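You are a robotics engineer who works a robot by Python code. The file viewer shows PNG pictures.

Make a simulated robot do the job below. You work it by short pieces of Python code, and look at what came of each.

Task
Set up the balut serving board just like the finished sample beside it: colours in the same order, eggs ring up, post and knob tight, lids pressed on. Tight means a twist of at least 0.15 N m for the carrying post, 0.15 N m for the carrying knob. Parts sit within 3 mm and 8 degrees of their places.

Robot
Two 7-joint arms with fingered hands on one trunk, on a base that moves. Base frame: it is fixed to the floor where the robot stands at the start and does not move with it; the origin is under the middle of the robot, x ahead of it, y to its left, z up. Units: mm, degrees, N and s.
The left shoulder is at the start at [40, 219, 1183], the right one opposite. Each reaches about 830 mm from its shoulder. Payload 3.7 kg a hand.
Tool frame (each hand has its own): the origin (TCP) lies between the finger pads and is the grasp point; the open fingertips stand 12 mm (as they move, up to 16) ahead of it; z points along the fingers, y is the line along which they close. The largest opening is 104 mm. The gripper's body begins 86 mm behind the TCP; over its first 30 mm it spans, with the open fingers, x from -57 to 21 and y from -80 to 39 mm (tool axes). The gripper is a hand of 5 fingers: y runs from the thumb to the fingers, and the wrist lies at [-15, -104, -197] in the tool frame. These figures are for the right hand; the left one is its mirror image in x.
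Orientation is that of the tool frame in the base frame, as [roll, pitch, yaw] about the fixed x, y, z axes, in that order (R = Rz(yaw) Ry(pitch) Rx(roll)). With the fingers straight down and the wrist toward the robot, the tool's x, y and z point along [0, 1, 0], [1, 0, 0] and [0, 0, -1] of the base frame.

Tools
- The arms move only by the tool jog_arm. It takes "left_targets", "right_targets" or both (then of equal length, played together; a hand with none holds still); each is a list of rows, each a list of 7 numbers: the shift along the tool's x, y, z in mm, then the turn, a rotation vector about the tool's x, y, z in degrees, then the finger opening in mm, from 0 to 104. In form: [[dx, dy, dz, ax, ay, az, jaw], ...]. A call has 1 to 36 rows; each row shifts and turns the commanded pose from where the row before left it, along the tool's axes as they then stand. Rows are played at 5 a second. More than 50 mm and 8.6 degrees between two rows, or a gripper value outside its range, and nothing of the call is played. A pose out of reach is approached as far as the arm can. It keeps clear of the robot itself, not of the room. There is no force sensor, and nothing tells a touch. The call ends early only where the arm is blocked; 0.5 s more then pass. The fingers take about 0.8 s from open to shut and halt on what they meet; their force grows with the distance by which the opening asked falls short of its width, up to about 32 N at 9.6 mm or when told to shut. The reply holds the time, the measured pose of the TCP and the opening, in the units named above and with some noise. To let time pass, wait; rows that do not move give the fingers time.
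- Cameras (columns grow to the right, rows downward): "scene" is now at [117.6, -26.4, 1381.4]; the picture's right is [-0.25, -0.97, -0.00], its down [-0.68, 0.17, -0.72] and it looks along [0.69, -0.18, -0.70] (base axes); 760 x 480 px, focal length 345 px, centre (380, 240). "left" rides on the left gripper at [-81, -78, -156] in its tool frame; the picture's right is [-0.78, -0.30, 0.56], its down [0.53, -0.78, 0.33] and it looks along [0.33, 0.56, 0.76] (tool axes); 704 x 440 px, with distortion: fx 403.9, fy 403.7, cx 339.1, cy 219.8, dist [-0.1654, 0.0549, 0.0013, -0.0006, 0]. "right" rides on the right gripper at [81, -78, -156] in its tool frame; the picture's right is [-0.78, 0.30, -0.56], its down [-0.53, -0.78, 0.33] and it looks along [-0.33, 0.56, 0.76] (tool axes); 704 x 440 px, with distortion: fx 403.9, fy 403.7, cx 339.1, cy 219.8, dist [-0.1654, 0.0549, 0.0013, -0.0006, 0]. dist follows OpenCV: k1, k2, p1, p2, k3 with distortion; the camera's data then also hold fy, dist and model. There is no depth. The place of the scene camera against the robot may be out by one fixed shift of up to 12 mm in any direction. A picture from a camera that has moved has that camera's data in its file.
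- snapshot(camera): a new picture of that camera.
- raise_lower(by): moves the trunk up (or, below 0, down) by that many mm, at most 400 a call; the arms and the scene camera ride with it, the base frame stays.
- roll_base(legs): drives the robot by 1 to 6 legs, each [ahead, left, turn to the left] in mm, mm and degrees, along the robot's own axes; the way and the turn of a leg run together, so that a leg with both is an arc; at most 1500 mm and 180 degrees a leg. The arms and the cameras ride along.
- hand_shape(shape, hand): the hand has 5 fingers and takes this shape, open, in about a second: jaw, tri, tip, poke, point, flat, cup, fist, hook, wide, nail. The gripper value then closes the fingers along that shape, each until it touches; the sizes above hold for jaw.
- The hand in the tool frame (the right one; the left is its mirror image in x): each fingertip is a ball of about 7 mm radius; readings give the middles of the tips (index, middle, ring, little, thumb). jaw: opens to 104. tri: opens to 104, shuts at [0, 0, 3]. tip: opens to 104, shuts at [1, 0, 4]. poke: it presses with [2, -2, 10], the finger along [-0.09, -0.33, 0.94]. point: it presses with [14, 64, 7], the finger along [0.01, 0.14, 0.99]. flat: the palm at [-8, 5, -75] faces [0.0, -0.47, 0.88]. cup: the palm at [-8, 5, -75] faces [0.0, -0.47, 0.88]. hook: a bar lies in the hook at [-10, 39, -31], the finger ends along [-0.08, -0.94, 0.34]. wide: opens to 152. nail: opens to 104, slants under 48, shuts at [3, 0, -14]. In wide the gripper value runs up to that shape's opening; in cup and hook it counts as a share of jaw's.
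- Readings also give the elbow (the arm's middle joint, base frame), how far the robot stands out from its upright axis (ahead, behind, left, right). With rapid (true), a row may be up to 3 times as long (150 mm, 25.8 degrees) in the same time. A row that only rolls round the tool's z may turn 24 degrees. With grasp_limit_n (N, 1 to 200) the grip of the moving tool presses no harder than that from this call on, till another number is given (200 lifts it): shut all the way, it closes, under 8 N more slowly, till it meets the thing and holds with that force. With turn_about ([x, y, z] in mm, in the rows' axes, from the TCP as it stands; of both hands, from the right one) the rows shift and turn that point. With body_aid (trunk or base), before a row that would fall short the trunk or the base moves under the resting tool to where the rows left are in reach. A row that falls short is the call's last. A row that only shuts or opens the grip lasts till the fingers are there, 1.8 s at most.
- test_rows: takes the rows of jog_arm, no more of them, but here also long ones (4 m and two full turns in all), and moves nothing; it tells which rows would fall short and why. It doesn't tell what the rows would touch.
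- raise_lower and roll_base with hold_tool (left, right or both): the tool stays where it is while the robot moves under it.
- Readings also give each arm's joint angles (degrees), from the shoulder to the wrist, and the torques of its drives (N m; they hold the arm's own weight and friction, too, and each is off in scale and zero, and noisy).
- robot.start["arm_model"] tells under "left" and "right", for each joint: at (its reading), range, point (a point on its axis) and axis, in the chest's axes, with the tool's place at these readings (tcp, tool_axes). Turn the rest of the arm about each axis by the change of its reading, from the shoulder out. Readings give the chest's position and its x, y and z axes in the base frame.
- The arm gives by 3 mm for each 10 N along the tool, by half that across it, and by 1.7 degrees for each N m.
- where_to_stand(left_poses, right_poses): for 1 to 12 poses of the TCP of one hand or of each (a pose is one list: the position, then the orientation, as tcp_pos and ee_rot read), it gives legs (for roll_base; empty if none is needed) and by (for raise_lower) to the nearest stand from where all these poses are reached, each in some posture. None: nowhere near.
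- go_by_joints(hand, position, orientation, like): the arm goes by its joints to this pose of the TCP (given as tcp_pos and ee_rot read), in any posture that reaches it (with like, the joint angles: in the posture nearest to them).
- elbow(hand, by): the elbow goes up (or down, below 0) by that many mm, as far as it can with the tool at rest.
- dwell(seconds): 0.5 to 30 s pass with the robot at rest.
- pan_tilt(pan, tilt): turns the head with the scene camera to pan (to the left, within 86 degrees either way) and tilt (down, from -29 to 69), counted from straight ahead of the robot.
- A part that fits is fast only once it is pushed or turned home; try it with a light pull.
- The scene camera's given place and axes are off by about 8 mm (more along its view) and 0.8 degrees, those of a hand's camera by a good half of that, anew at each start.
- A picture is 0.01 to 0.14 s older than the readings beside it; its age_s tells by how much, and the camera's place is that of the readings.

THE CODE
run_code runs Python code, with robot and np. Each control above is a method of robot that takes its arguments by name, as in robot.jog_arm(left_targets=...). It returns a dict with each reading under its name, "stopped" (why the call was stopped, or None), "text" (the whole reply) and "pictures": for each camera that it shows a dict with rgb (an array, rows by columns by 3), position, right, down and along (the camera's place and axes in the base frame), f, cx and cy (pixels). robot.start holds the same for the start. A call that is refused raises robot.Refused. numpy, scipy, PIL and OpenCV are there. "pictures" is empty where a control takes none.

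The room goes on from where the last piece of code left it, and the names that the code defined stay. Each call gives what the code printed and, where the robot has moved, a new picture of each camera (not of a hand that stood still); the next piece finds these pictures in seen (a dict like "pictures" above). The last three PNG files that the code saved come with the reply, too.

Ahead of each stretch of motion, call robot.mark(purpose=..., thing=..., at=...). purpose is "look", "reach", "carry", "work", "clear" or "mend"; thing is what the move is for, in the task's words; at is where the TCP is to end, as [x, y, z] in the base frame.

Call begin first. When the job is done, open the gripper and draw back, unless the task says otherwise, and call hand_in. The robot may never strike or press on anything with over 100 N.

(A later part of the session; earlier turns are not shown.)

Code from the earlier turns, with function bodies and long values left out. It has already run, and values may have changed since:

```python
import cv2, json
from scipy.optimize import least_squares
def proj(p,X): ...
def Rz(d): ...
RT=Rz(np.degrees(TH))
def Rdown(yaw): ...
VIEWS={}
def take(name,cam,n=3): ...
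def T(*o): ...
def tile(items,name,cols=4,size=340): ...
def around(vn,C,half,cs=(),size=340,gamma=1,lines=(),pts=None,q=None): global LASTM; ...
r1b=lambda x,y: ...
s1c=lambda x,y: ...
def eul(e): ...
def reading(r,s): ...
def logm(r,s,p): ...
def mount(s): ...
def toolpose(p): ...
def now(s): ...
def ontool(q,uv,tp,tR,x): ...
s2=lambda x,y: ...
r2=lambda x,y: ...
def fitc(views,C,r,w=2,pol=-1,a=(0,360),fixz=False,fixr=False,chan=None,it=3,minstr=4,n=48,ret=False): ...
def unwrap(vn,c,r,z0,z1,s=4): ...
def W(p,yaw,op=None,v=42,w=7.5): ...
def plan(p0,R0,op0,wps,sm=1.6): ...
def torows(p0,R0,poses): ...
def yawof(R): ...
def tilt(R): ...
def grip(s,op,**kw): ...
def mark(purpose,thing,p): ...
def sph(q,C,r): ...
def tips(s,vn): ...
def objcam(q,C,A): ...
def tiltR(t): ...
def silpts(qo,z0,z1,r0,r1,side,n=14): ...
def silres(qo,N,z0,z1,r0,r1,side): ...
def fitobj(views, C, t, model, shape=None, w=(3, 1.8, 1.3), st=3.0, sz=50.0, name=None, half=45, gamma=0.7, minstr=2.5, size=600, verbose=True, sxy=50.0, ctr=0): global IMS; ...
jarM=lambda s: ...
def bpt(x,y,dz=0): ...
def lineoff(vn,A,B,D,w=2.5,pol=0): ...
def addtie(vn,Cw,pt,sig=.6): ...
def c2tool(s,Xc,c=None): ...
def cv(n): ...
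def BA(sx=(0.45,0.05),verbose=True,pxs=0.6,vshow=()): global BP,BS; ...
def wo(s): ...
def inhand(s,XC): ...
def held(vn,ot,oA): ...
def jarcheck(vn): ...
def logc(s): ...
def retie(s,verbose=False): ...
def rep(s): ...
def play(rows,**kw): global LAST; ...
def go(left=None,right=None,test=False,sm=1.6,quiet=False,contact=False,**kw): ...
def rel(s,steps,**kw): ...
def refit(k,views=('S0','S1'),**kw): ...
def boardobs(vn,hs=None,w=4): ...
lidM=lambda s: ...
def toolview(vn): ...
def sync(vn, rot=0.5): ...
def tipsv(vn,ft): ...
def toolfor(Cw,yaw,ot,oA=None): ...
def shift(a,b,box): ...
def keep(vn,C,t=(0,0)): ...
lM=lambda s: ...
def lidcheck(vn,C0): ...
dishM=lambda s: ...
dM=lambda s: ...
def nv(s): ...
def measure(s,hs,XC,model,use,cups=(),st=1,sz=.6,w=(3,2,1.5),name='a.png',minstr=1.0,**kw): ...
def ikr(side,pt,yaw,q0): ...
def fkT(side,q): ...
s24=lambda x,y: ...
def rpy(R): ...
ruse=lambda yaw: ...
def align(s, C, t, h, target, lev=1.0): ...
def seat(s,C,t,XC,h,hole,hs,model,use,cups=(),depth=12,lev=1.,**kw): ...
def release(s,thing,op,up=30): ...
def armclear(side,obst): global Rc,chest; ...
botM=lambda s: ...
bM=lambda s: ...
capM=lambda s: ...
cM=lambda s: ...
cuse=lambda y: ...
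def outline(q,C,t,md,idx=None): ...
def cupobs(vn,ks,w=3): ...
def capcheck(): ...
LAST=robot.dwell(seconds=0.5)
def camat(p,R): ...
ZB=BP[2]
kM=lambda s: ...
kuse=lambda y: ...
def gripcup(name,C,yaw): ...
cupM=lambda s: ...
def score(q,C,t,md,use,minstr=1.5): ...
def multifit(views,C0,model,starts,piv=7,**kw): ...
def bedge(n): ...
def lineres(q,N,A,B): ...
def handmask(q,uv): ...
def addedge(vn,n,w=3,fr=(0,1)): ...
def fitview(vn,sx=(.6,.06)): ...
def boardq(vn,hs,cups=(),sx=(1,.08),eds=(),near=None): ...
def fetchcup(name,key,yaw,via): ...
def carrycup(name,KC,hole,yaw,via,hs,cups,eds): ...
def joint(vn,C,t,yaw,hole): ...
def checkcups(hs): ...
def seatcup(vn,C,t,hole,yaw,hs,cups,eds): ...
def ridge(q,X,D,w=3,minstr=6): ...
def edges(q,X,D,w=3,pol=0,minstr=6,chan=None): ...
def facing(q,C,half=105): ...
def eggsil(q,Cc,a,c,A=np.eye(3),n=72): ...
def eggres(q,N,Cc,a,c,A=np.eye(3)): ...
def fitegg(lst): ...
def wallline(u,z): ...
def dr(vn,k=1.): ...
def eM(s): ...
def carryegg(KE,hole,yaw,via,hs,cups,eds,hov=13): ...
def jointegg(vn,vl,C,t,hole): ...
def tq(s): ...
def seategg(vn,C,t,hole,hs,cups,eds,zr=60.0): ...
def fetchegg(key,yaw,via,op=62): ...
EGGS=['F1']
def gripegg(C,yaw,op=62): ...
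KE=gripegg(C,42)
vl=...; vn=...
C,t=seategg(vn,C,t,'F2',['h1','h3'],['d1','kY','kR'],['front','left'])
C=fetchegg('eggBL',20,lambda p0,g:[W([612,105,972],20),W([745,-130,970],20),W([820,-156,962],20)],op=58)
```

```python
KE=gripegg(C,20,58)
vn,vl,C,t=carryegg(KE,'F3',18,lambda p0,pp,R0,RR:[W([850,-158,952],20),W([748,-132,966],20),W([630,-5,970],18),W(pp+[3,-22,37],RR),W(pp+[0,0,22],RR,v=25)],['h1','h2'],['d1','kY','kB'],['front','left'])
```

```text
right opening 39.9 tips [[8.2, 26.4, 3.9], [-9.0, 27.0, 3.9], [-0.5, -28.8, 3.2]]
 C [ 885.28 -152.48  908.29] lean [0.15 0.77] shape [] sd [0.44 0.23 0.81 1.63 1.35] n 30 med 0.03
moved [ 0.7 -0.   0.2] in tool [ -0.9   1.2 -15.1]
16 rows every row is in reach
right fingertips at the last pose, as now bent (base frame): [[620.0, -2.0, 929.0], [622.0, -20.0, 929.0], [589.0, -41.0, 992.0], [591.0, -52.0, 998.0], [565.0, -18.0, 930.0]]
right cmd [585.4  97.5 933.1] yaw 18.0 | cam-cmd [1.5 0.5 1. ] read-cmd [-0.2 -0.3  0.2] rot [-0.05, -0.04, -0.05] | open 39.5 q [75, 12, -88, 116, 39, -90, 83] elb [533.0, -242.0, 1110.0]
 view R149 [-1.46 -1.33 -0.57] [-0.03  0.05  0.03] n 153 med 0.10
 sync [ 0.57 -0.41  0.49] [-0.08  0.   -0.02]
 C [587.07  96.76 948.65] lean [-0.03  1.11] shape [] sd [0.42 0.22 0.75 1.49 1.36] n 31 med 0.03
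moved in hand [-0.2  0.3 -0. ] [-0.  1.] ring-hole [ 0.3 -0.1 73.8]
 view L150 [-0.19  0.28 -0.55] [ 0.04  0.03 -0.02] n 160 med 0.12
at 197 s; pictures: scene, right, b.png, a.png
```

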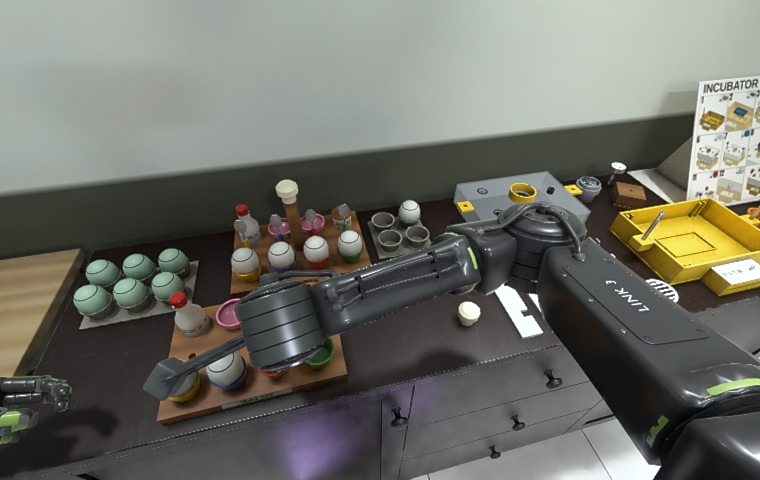

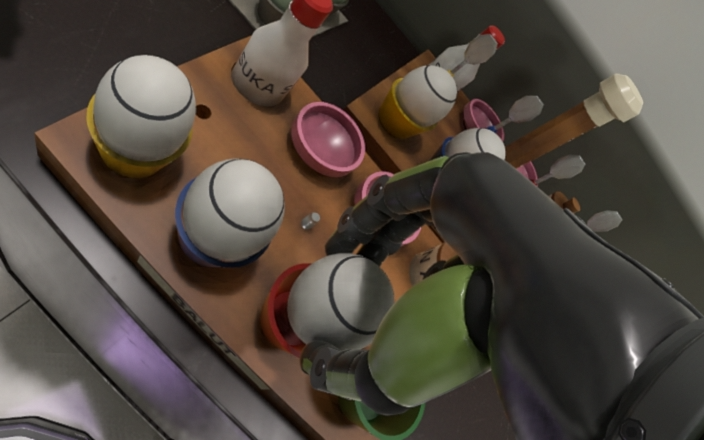

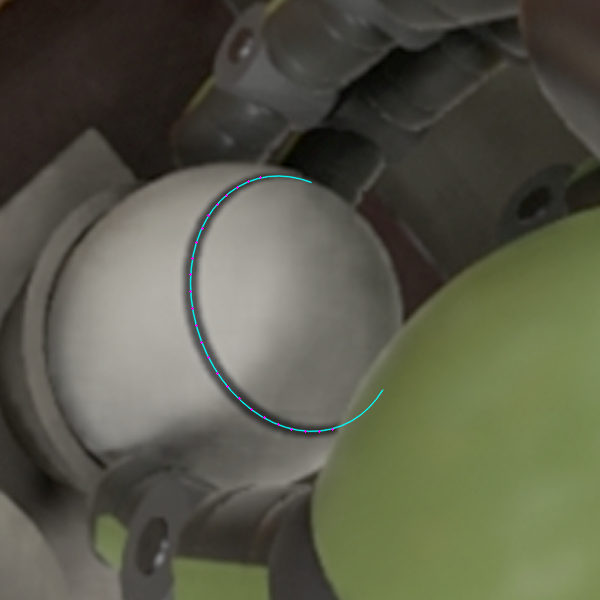

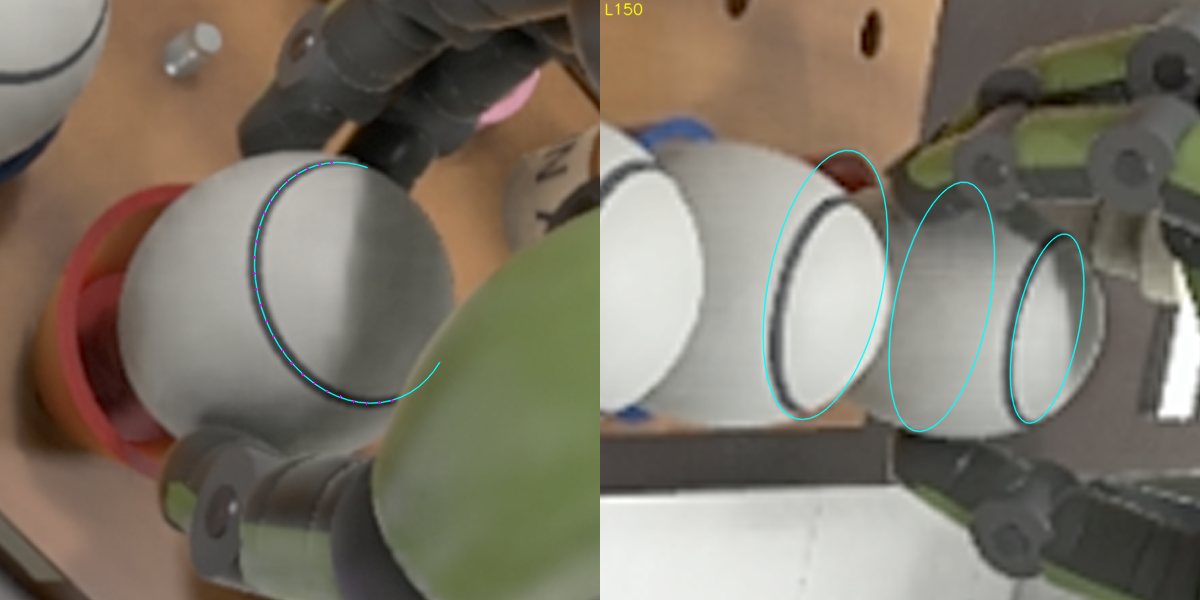

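```python
C,t=jointegg(vn,vl,C,t,'F3')
C,t=seategg(vn,C,t,'F3',['h1','h2'],['d1','kY','kB'],['front','left'],zr=60.1)
```

```text
C [587.15  96.69 948.64] lean [-0.49  1.8 ] shape [] sd [0.21 0.11 0.28 0.93 1.06] n 54 med 0.06
ring-hole [ 0.4 -0.1 73.8]
[14.5, 0.59, 5.88, 1.7, -0.77, 0.12, 0.15]
right cmd [585.3  98.1 919.9] yaw 18.0 | cam-cmd [-0.8  1.   0.4] read-cmd [-0.7 -0.1  0.9] rot [-0.1, -0.06, 0.11] | open 38.7 q [74, 12, -89, 115, 37, -88, 84] elb [530.0, -247.0, 1100.0]
[14.03, 0.73, 5.08, 1.51, -0.48, 0.18, 0.15]
 view R151 [ 0.16 -1.02 -0.2 ] [ 0.01  0.02 -0.04] n 143 med 0.08
 view L152 [-0.15  0.48 -0.58] [ 0.04  0.02 -0.02] n 157 med 0.11
 C [585.98  97.92 935.13] lean [-0.85  0.36] shape [] sd [0.21 0.11 0.29 0.97 1.13] n 54 med 0.07
ring-hole [-0.8  1.1 60.2]
moved in hand [-0.5  0.1 -0.1] [-0.7 -0.2] tool-cmd [-0.1  0.4  0.2]
at 198 s; pictures: scene, right, b.png
```

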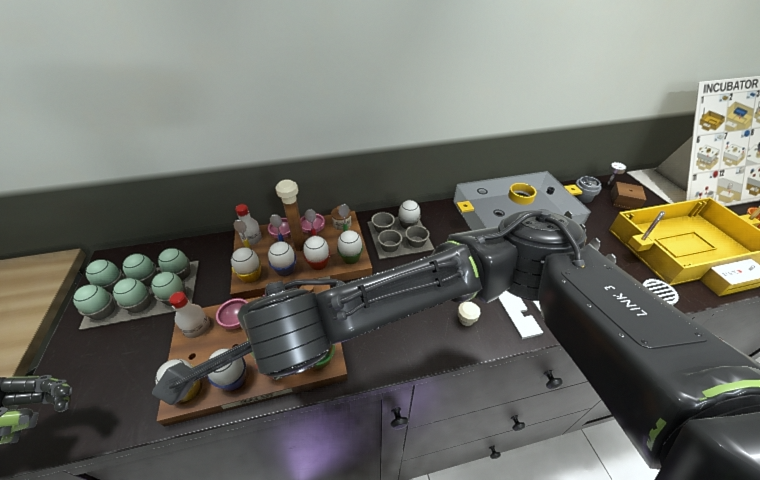

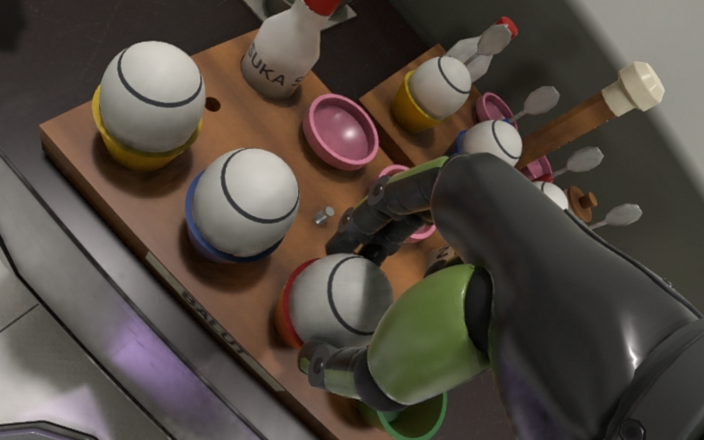

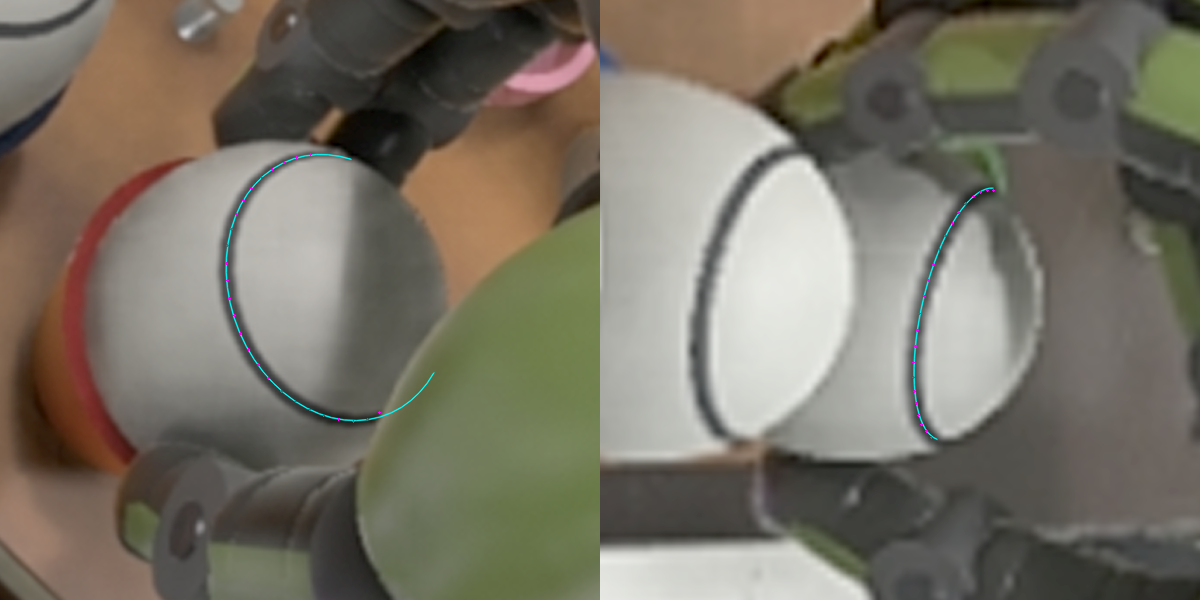

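```python
EGGS.append('F3')
release('right','egg',58,30)
C=fetchegg('eggBR',15,lambda p0,g:[W([615,45,972],18),W([745,-140,970],16),W([825,-200,962],15)],op=58)
```

```text
14 rows every row is in reach
right fingertips at the last pose, as now bent (base frame): [[863.0, -366.0, 928.0], [864.0, -384.0, 928.0], [823.0, -403.0, 989.0], [822.0, -414.0, 995.0], [789.0, -380.0, 929.0]]
right cmd [ 883.5 -215.6  933.5] yaw 15.0 | cam-cmd [-1.2 -0.5 -2.1] read-cmd [ 0.6 -1.3 -1.1] rot [0.21, 0.31, 0.19] | open 59.8 q [78, 32, -76, 54, 73, -54, 8] elb [507.0, -349.0, 1135.0]
 C [ 884.32 -215.43  908.51] lean [-0.09 -0.22] shape [] sd [0.32 0.22 0.59 1.78 1.44] n 33 med 0.04
egg-est [0.8 0.2 0.1]
 view L154 [-0.2   0.41 -0.55] [ 0.04  0.02 -0.02] n 158 med 0.12
 C [585.99  97.34 935.04] lean [-0.15  0.76] shape [] sd [0.7  1.97 0.81 1.9  1.95] n 26 med 0.04
F3 ring-hole [-0.7  0.5 60.2]
at 203 s; pictures: scene, right, a.png
```

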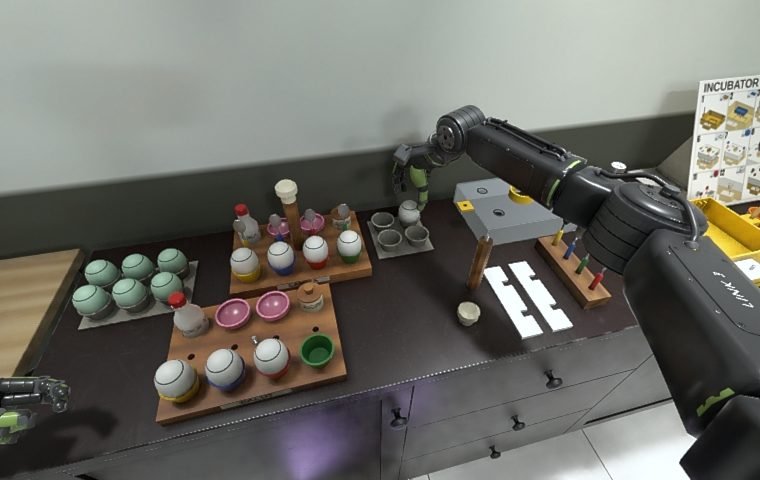

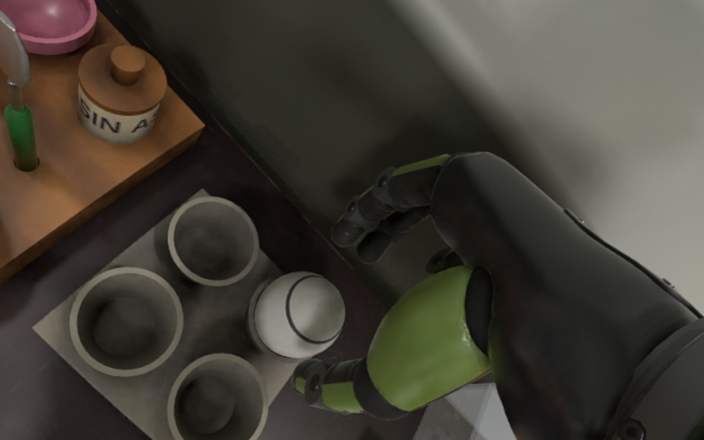

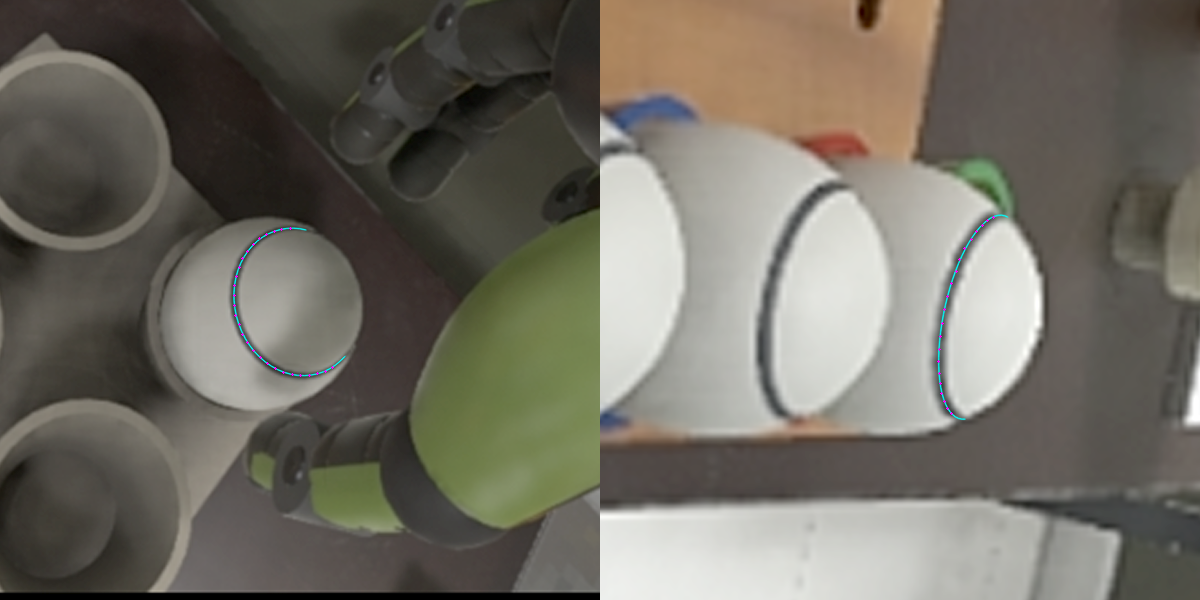

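```python
KE=gripegg(C,15,58)
vn,vl,C,t=carryegg(KE,'F4',15,lambda p0,pp,R0,RR:[W([850,-200,950],15),W([740,-125,964],15),W(pp+[20,-22,36],RR),W(pp+[0,0,22],RR,v=25)],['h1','h2','h3'],['d1','kY','kB','kR'],['front','left'])
```

```text
right opening 39.9 tips [[9.0, 25.2, 4.8], [-7.9, 27.1, 3.4], [0.7, -28.9, 2.6]]
 C [ 884.11 -215.7   909.09] lean [ 0.77 -0.7 ] shape [] sd [0.43 0.28 0.84 1.6  1.41] n 30 med 0.08
moved [-0.2 -0.3  0.6] in tool [ -0.8   0.2 -15.5]
15 rows every row is in reach
right fingertips at the last pose, as now bent (base frame): [[606.0, -68.0, 928.0], [610.0, -85.0, 928.0], [576.0, -103.0, 993.0], [576.0, -115.0, 999.0], [553.0, -81.0, 928.0]]
right cmd [586.4  31.4 932.7] yaw 15.0 | cam-cmd [ 0.8  0.9 -0.7] read-cmd [-0.7  0.1 -2.6] rot [-0.08, 0.11, -0.22] | open 40.2 q [75, 22, -87, 124, 39, -92, 83] elb [520.0, -299.0, 1111.0]
 view R156 [-1.42 -0.53 -0.23] [0.02 0.06 0.05] n 126 med 0.14
 sync [-0.18  0.94 -0.97] [-0.08  0.18 -0.17]
 C [586.19  32.23 947.55] lean [0.43 0.21] shape [] sd [0.42 0.28 0.81 1.54 1.39] n 30 med 0.05
moved in hand [-0.3  0.4  0.3] [0.3 0.1] ring-hole [-0.4  1.4 72.7]
 view L157 [-0.24  0.17 -0.5 ] [ 0.04  0.03 -0.02] n 159 med 0.12
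at 209 s; pictures: scene, right, b.png, a.png
```

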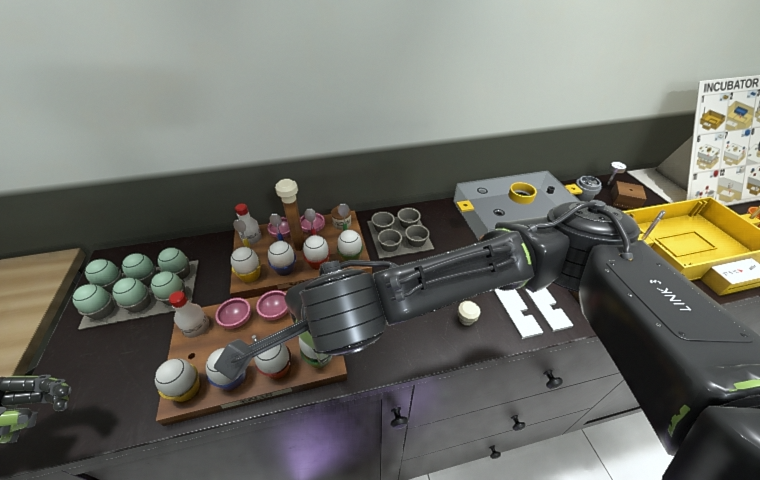

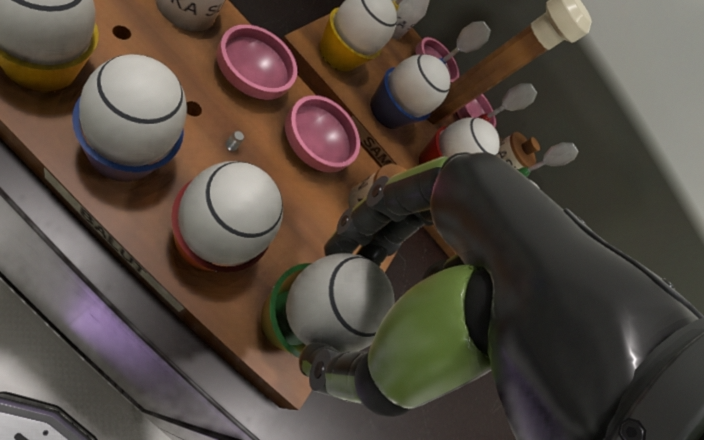

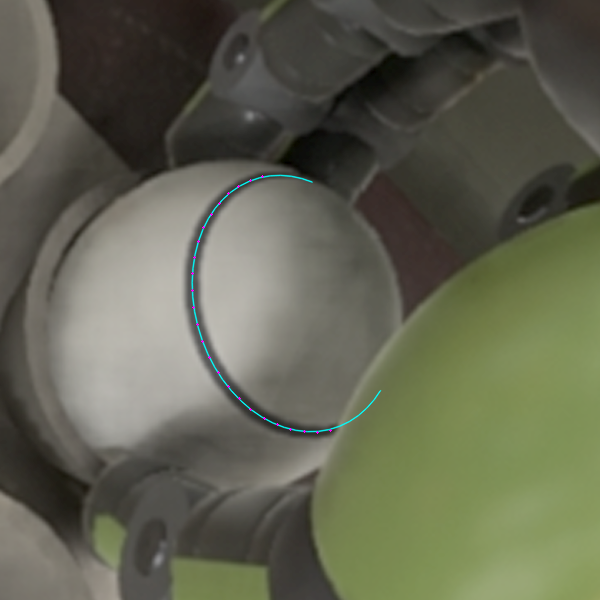

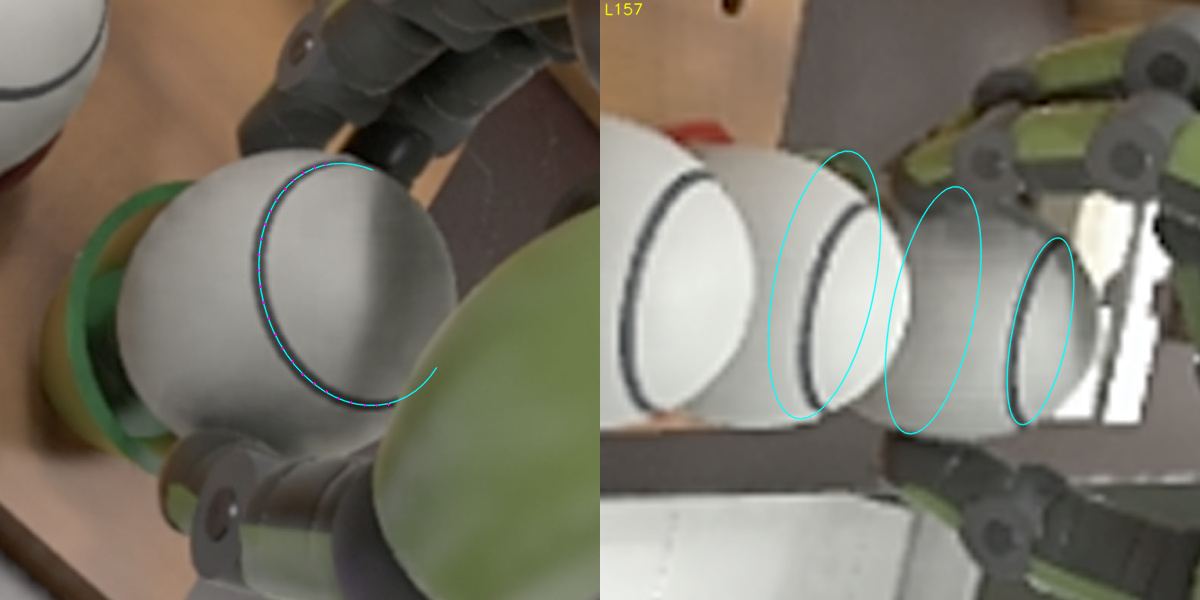

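```python
C,t=jointegg(vn,vl,C,t,'F4')
C,t=seategg(vn,C,t,'F4',['h1','h2','h3'],['d1','kY','kB','kR'],['front','left'],zr=60.1)
```

```text
C [585.68  32.54 948.54] lean [0.34 0.68] shape [] sd [0.2  0.13 0.28 0.91 1.09] n 53 med 0.07
ring-hole [-0.9  1.7 73.7]
[14.81, 0.33, 5.05, 1.87, -0.83, 0.05, 0.23]
right cmd [587.3  31.  918.2] yaw 14.9 | cam-cmd [-0.9  1.  -0.1] read-cmd [ 0.2 -1.1  0. ] rot [-0.21, 0.09, -0.04] | open 40.2 q [73, 23, -89, 123, 36, -90, 84] elb [518.0, -305.0, 1099.0]
[13.32, 1.33, 4.74, 1.79, -0.67, 0.06, 0.19]
 view R158 [ 0.68 -1.58  0.51] [-0.01 -0.01 -0.03] n 125 med 0.11
 view L159 [ 0.    0.24 -0.72] [ 0.05  0.03 -0.02] n 156 med 0.13
 C [587.39  30.8  935.31] lean [-0.6   0.95] shape [] sd [0.21 0.12 0.3  0.95 1.14] n 52 med 0.06
ring-hole [ 0.8 -0.1 60.4]
moved in hand [ 0.3 -0.1 -0.3] [-0.7  0.6] tool-cmd [ 0.4 -0.2  0.6]
at 210 s; pictures: scene, right, b.png
```

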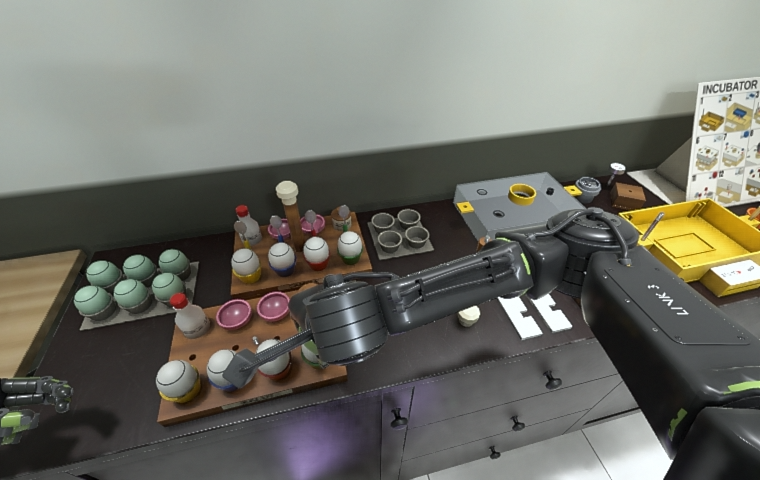

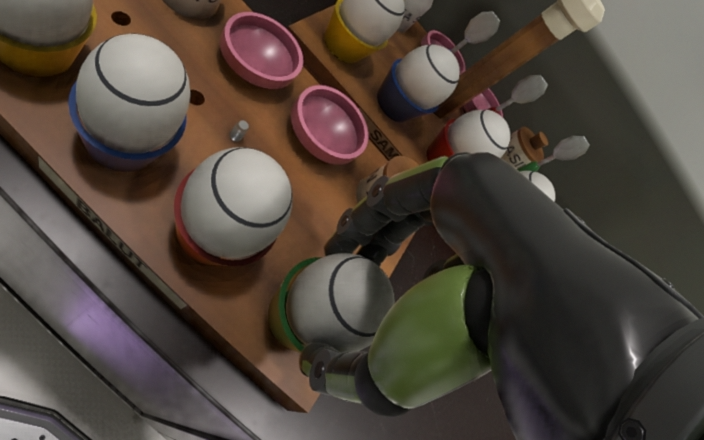

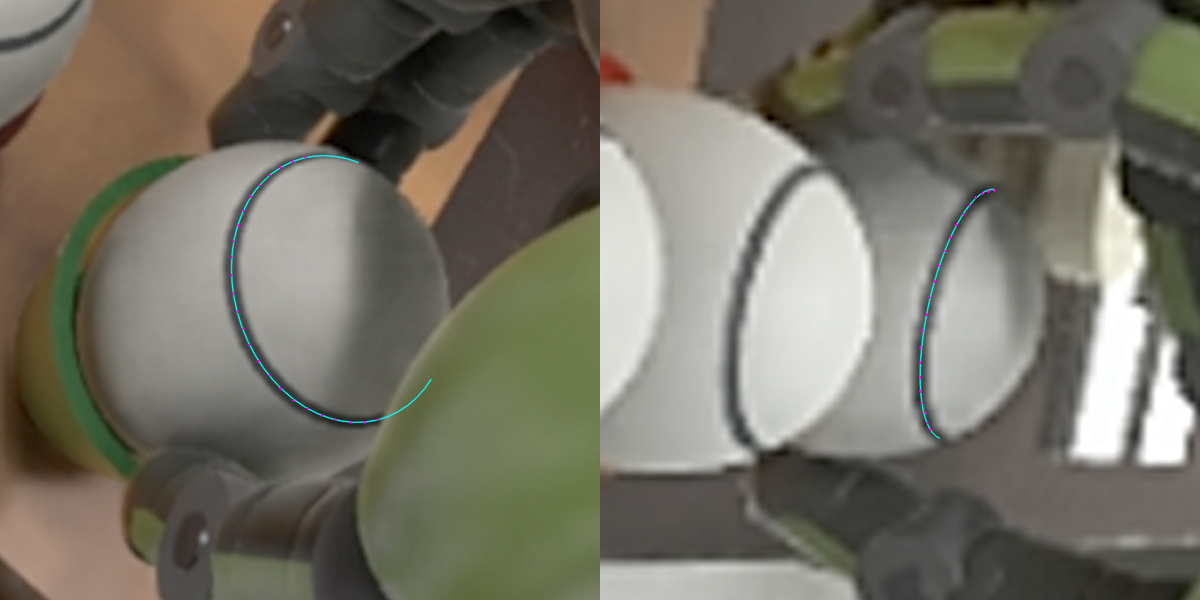

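```python
print([k for k in VIEWS][-32:])
P=np.array([843,-59,930.])
ims=[around(v,P,60,size=480,gamma=.8) for v in ['R133','R134','R139','R141','R146','R148','R153','R155']]
tile(ims,'a.png',4,480)
P=np.array([655,-486,915.])
take('S_e1','scene',4)
ims=[around(v,P,100,size=480,gamma=.8) for v in ['R5','R6','R7','R8','S1','S2','S3','S24']]
tile(ims,'b.png',4,480)
```

```text
['S129', 'R130', 'L131', 'R132', 'S_e0', 'R133', 'R134', 'R135', 'L136', 'R137', 'L138', 'R139', 'L140', 'R141', 'R142', 'L143', 'R144', 'L145', 'R146', 'L147', 'R148', 'R149', 'L150', 'R151', 'L152', 'R153', 'L154', 'R155', 'R156', 'L157', 'R158', 'L159']
at 210 s; pictures: a.png, b.png
```

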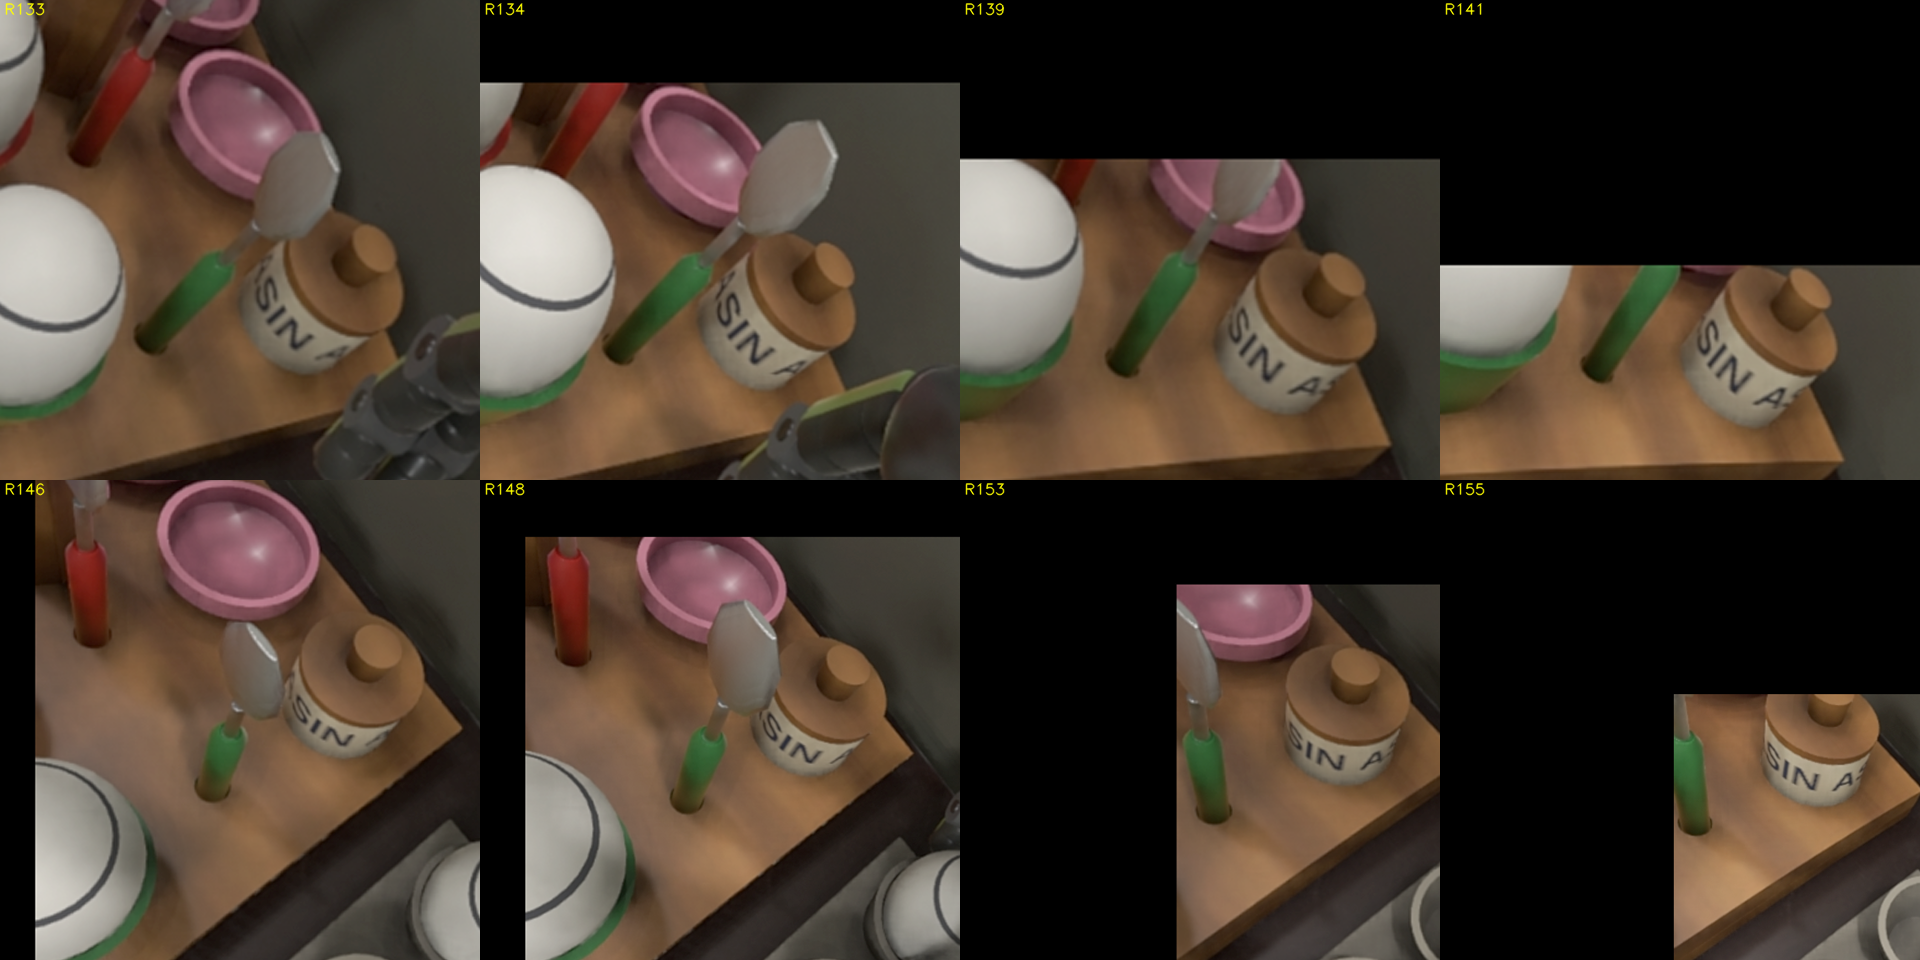

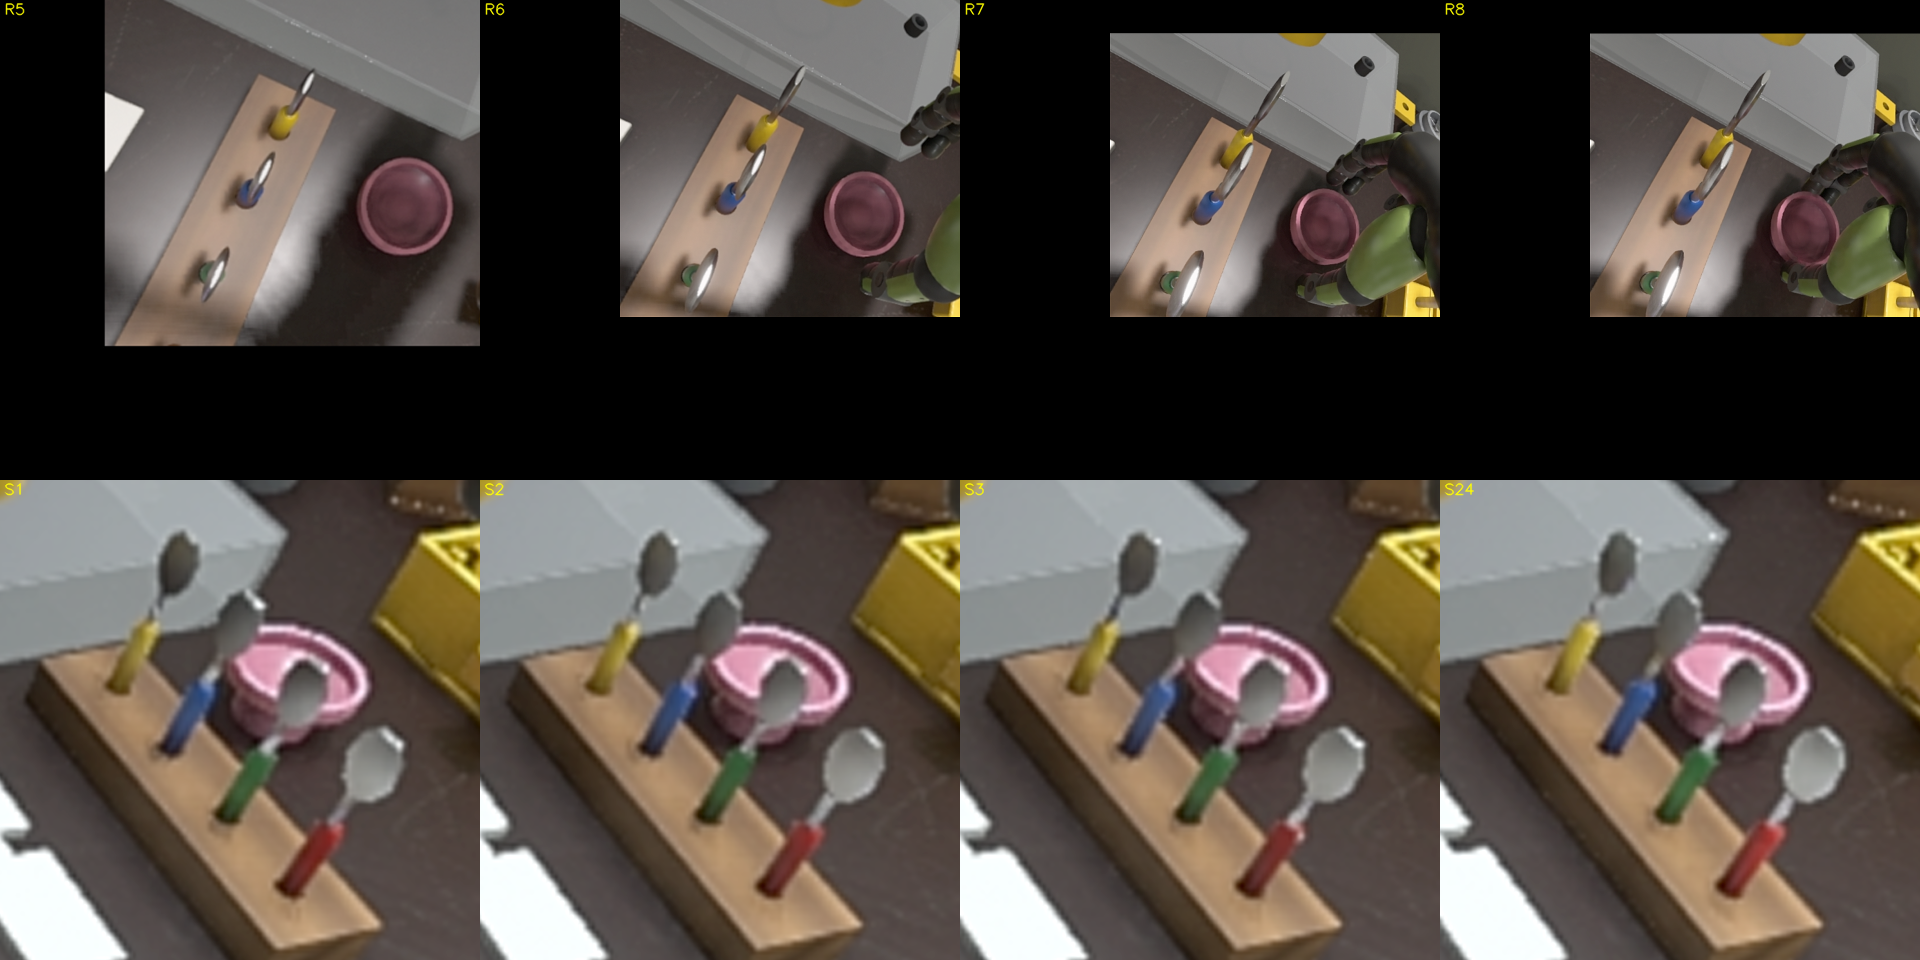

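```python
P=np.array([843,-59,932.]); MM={}
ims=[]
for v in ['R133','R134','R146','R148']:
    im=around(v,P,52,size=900,gamma=.8); MM[v]=LASTM.copy()
    for x in range(0,900,100):
        cv2.line(im,(x,0),(x,8),(255,255,0),1); cv2.line(im,(0,x),(8,x),(255,255,0),1)
    ims.append(im)
tile(ims[:2],'a.png',2,900); tile(ims[2:],'b.png',2,900)
```

```text
at 210 s; pictures: a.png, b.png
```

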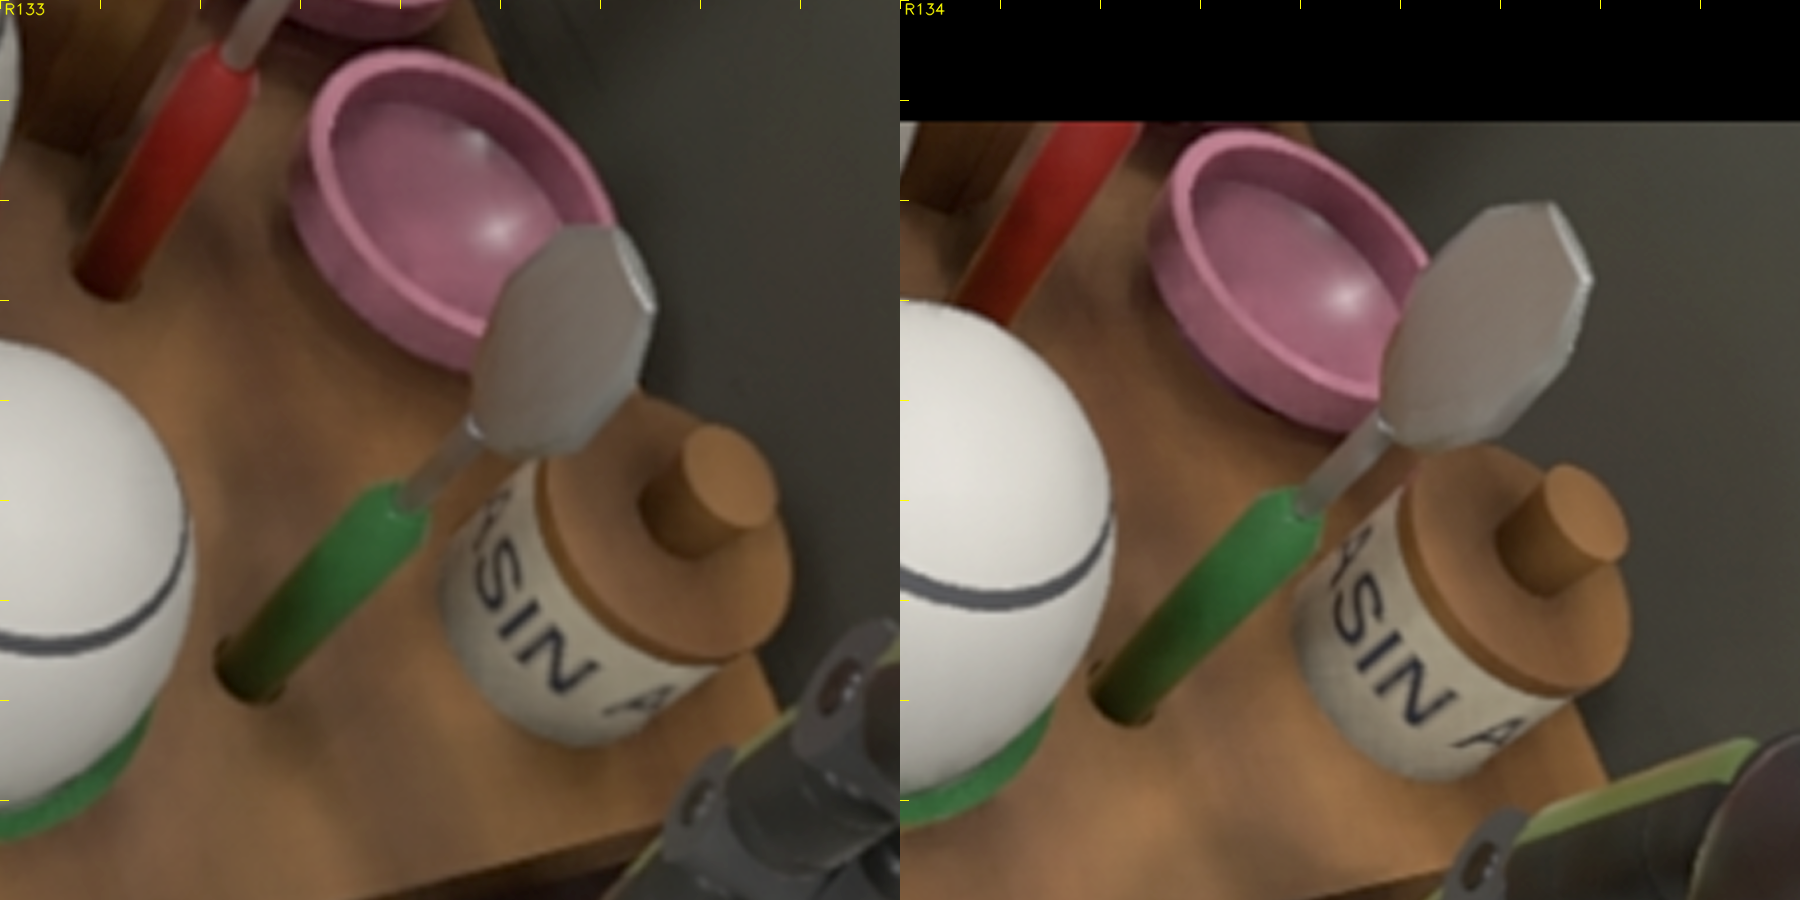

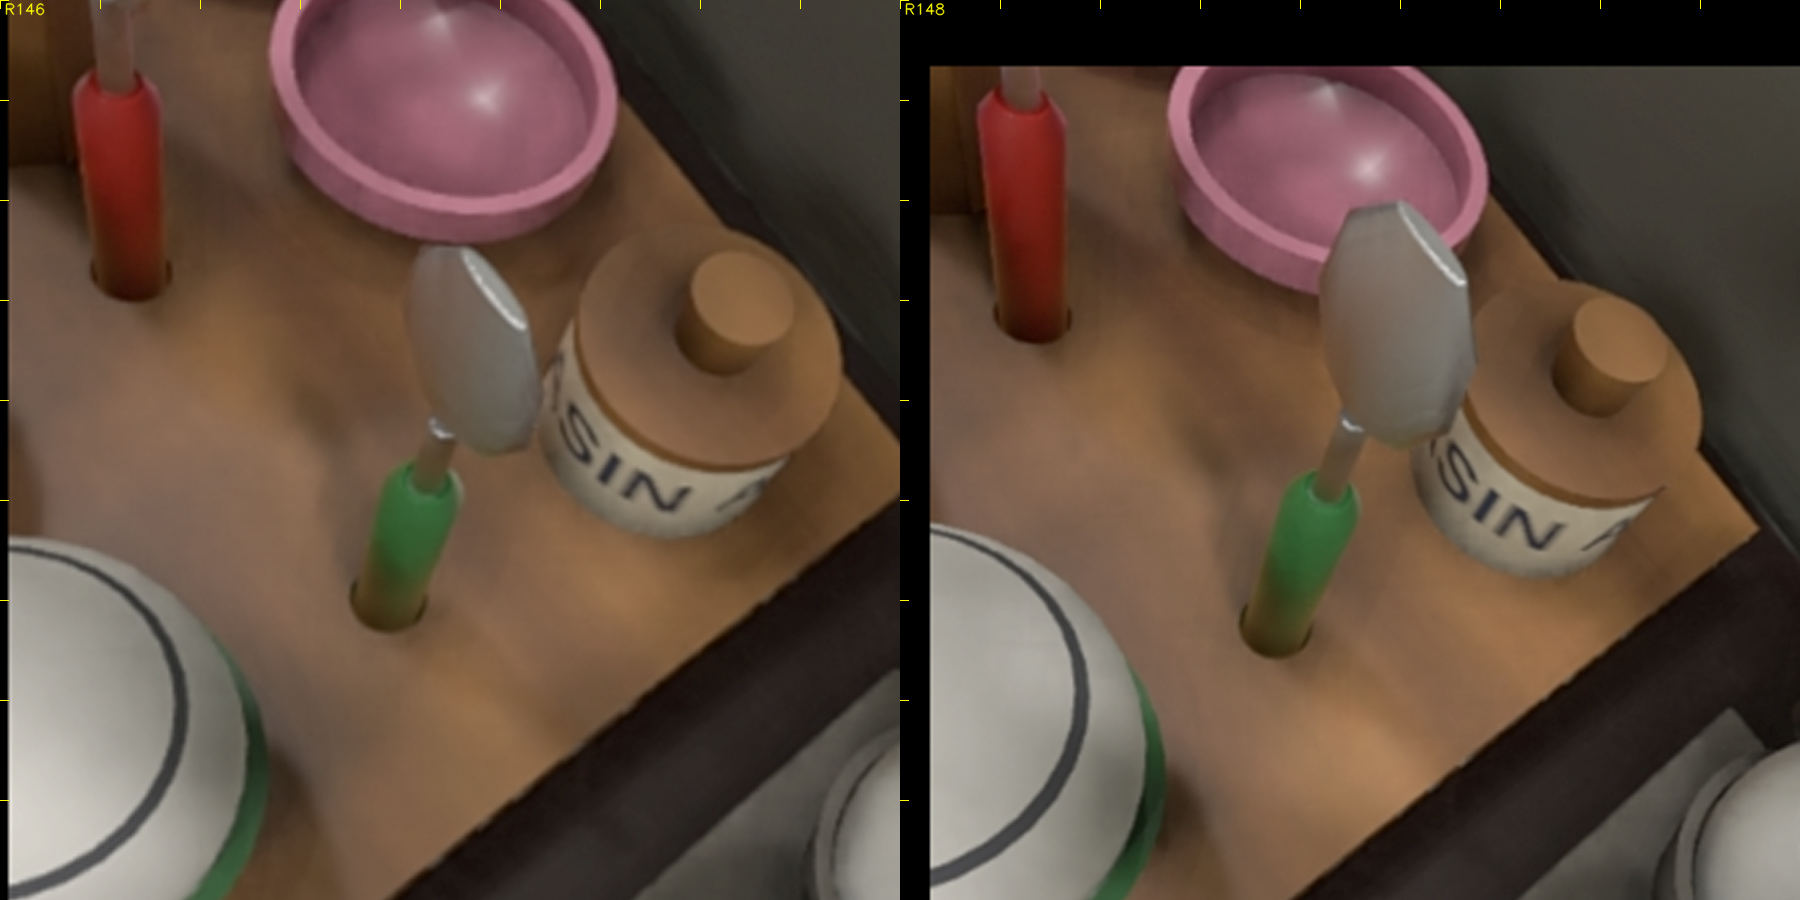

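```python
def unM(M,x,y): return ((x-M[0,2])/M[0,0],(y-M[1,2])/M[1,1])
pts={'hole':{'R133':(251,668),'R134':(222,692),'R146':(388,600),'R148':(376,625)},
'htop':{'R133':(408,499),'R134':(404,503),'R146':(430,480),'R148':(432,489)},
'stemtop':{'R133':(480,428),'R134':(492,422),'R146':(444,426),'R148':(454,420)},
'topL':{'R133':(616,227),'R134':(651,203),'R146':(465,248),'R148':(500,203)},
'topR':{'R133':(651,310),'R134':(690,283),'R146':(523,329),'R148':(564,286)},
'knob':{'R133':(730,475),'R134':(686,513),'R146':(743,298),'R148':(720,339)}}
ks=list(pts); vs=['R133','R134','R146','R148']
X0=np.array([T(*[(v,unM(MM[v],*pts[k][v])) for v in vs])[0] if isinstance(T(*[(v,unM(MM[v],*pts[k][v])) for v in vs]),tuple) else T(*[(v,unM(MM[v],*pts[k][v])) for v in vs]) for k in ks])
def f(x):
    X=x[:18].reshape(6,3); d=x[18:].reshape(4,3); r=[d.ravel()/.7]
    for j,v in enumerate(vs):
        q=cv(v); r.append((proj(q,X-d[j])-np.array([unM(MM[v],*pts[k][v]) for k in ks])).ravel()/.4)
    r.append([(X[0,2]-ZB)/.3]); return np.concatenate(r)
so=least_squares(f,np.r_[X0.ravel(),np.zeros(12)]); X=so.x[:18].reshape(6,3)
with np.printoptions(precision=2):
    for k,x in zip(ks,X): print(k,x,x-X[0])
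    print(so.x[18:].reshape(4,3),np.abs(so.fun).max())
SPX=X; SPD=dict(zip(vs,so.x[18:].reshape(4,3)))
```

```text
hole [841.74 -59.64 874.87] [0. 0. 0.]
htop [842.51 -59.32 922.03] [ 0.77  0.32 47.16]
stemtop [841.41 -59.77 940.48] [-0.33 -0.13 65.61]
topL [842.66 -54.18 970.85] [ 0.92  5.46 95.98]
topR [842.11 -64.27 970.99] [ 0.37 -4.63 96.12]
knob [898.9  -59.83 919.63] [57.16 -0.19 44.76]
[[-0.27  0.62  0.44]
 [-0.19  1.01 -0.02]
 [ 0.44 -1.13 -0.11]
 [ 0.01 -0.5  -0.23]] 1.905559566602122
at 210 s; pictures: none, as the robot has not moved
```

```python
ims=[]
for v in ['R5','R6','R7']:
    im=around(v,np.array([675,-486,925.]),62,size=660,gamma=.8); MM[v]=LASTM.copy(); ims.append(im)
    for x in range(0,660,100):
        cv2.line(im,(x,0),(x,8),(255,255,0),1); cv2.line(im,(0,x),(8,x),(255,255,0),1)
tile(ims,'a.png',3,660)
im=around('S24',np.array([650,-486,920.]),85,size=1000,gamma=.8); MM['S24']=LASTM.copy()
tile([im],'b.png',1,1000)
for j in robot.start['arm_model']['right']['joints'] if 'joints' in robot.start['arm_model']['right'] else [robot.start['arm_model']['right']]: print(j)
```

```text
{'at': [3.32, 106.66, 30.66, 122.76, -80.51, 79.12, -139.22], 'range': [[-66.0, 170.0], [-23.0, 147.0], [-147.0, 147.0], [2.0, 144.0], [-164.0, 164.0], [-115.0, 115.0], [-172.0, 172.0]], 'point': [[37.9, -148.6, 0.9], [37.9, -217.2, 1.0], [36.3, -308.3, 28.4], [49.1, -517.9, 103.1], [124.0, -472.3, 141.6], [264.7, -344.5, 200.8], [297.9, -344.6, 157.0]], 'axis': [[0.0, -1.0, 0.0017], [-0.9982, -0.0001, -0.0597], [-0.0171, -0.9575, 0.2878], [-0.5583, 0.248, 0.7918], [0.7068, 0.6419, 0.2973], [-0.5206, 0.7565, -0.3958], [0.6038, -0.0016, -0.7971]], 'slides': [False, False, False, False, False, False, False], 'tcp': [369.6, -329.9, 3.8], 'tool_axes': [[0.0001, 1.0, -0.0019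], [1.0, -0.0001, 0.0025], [0.0025, -0.0019, -1.0]]}
at 210 s; pictures: a.png, b.png
```

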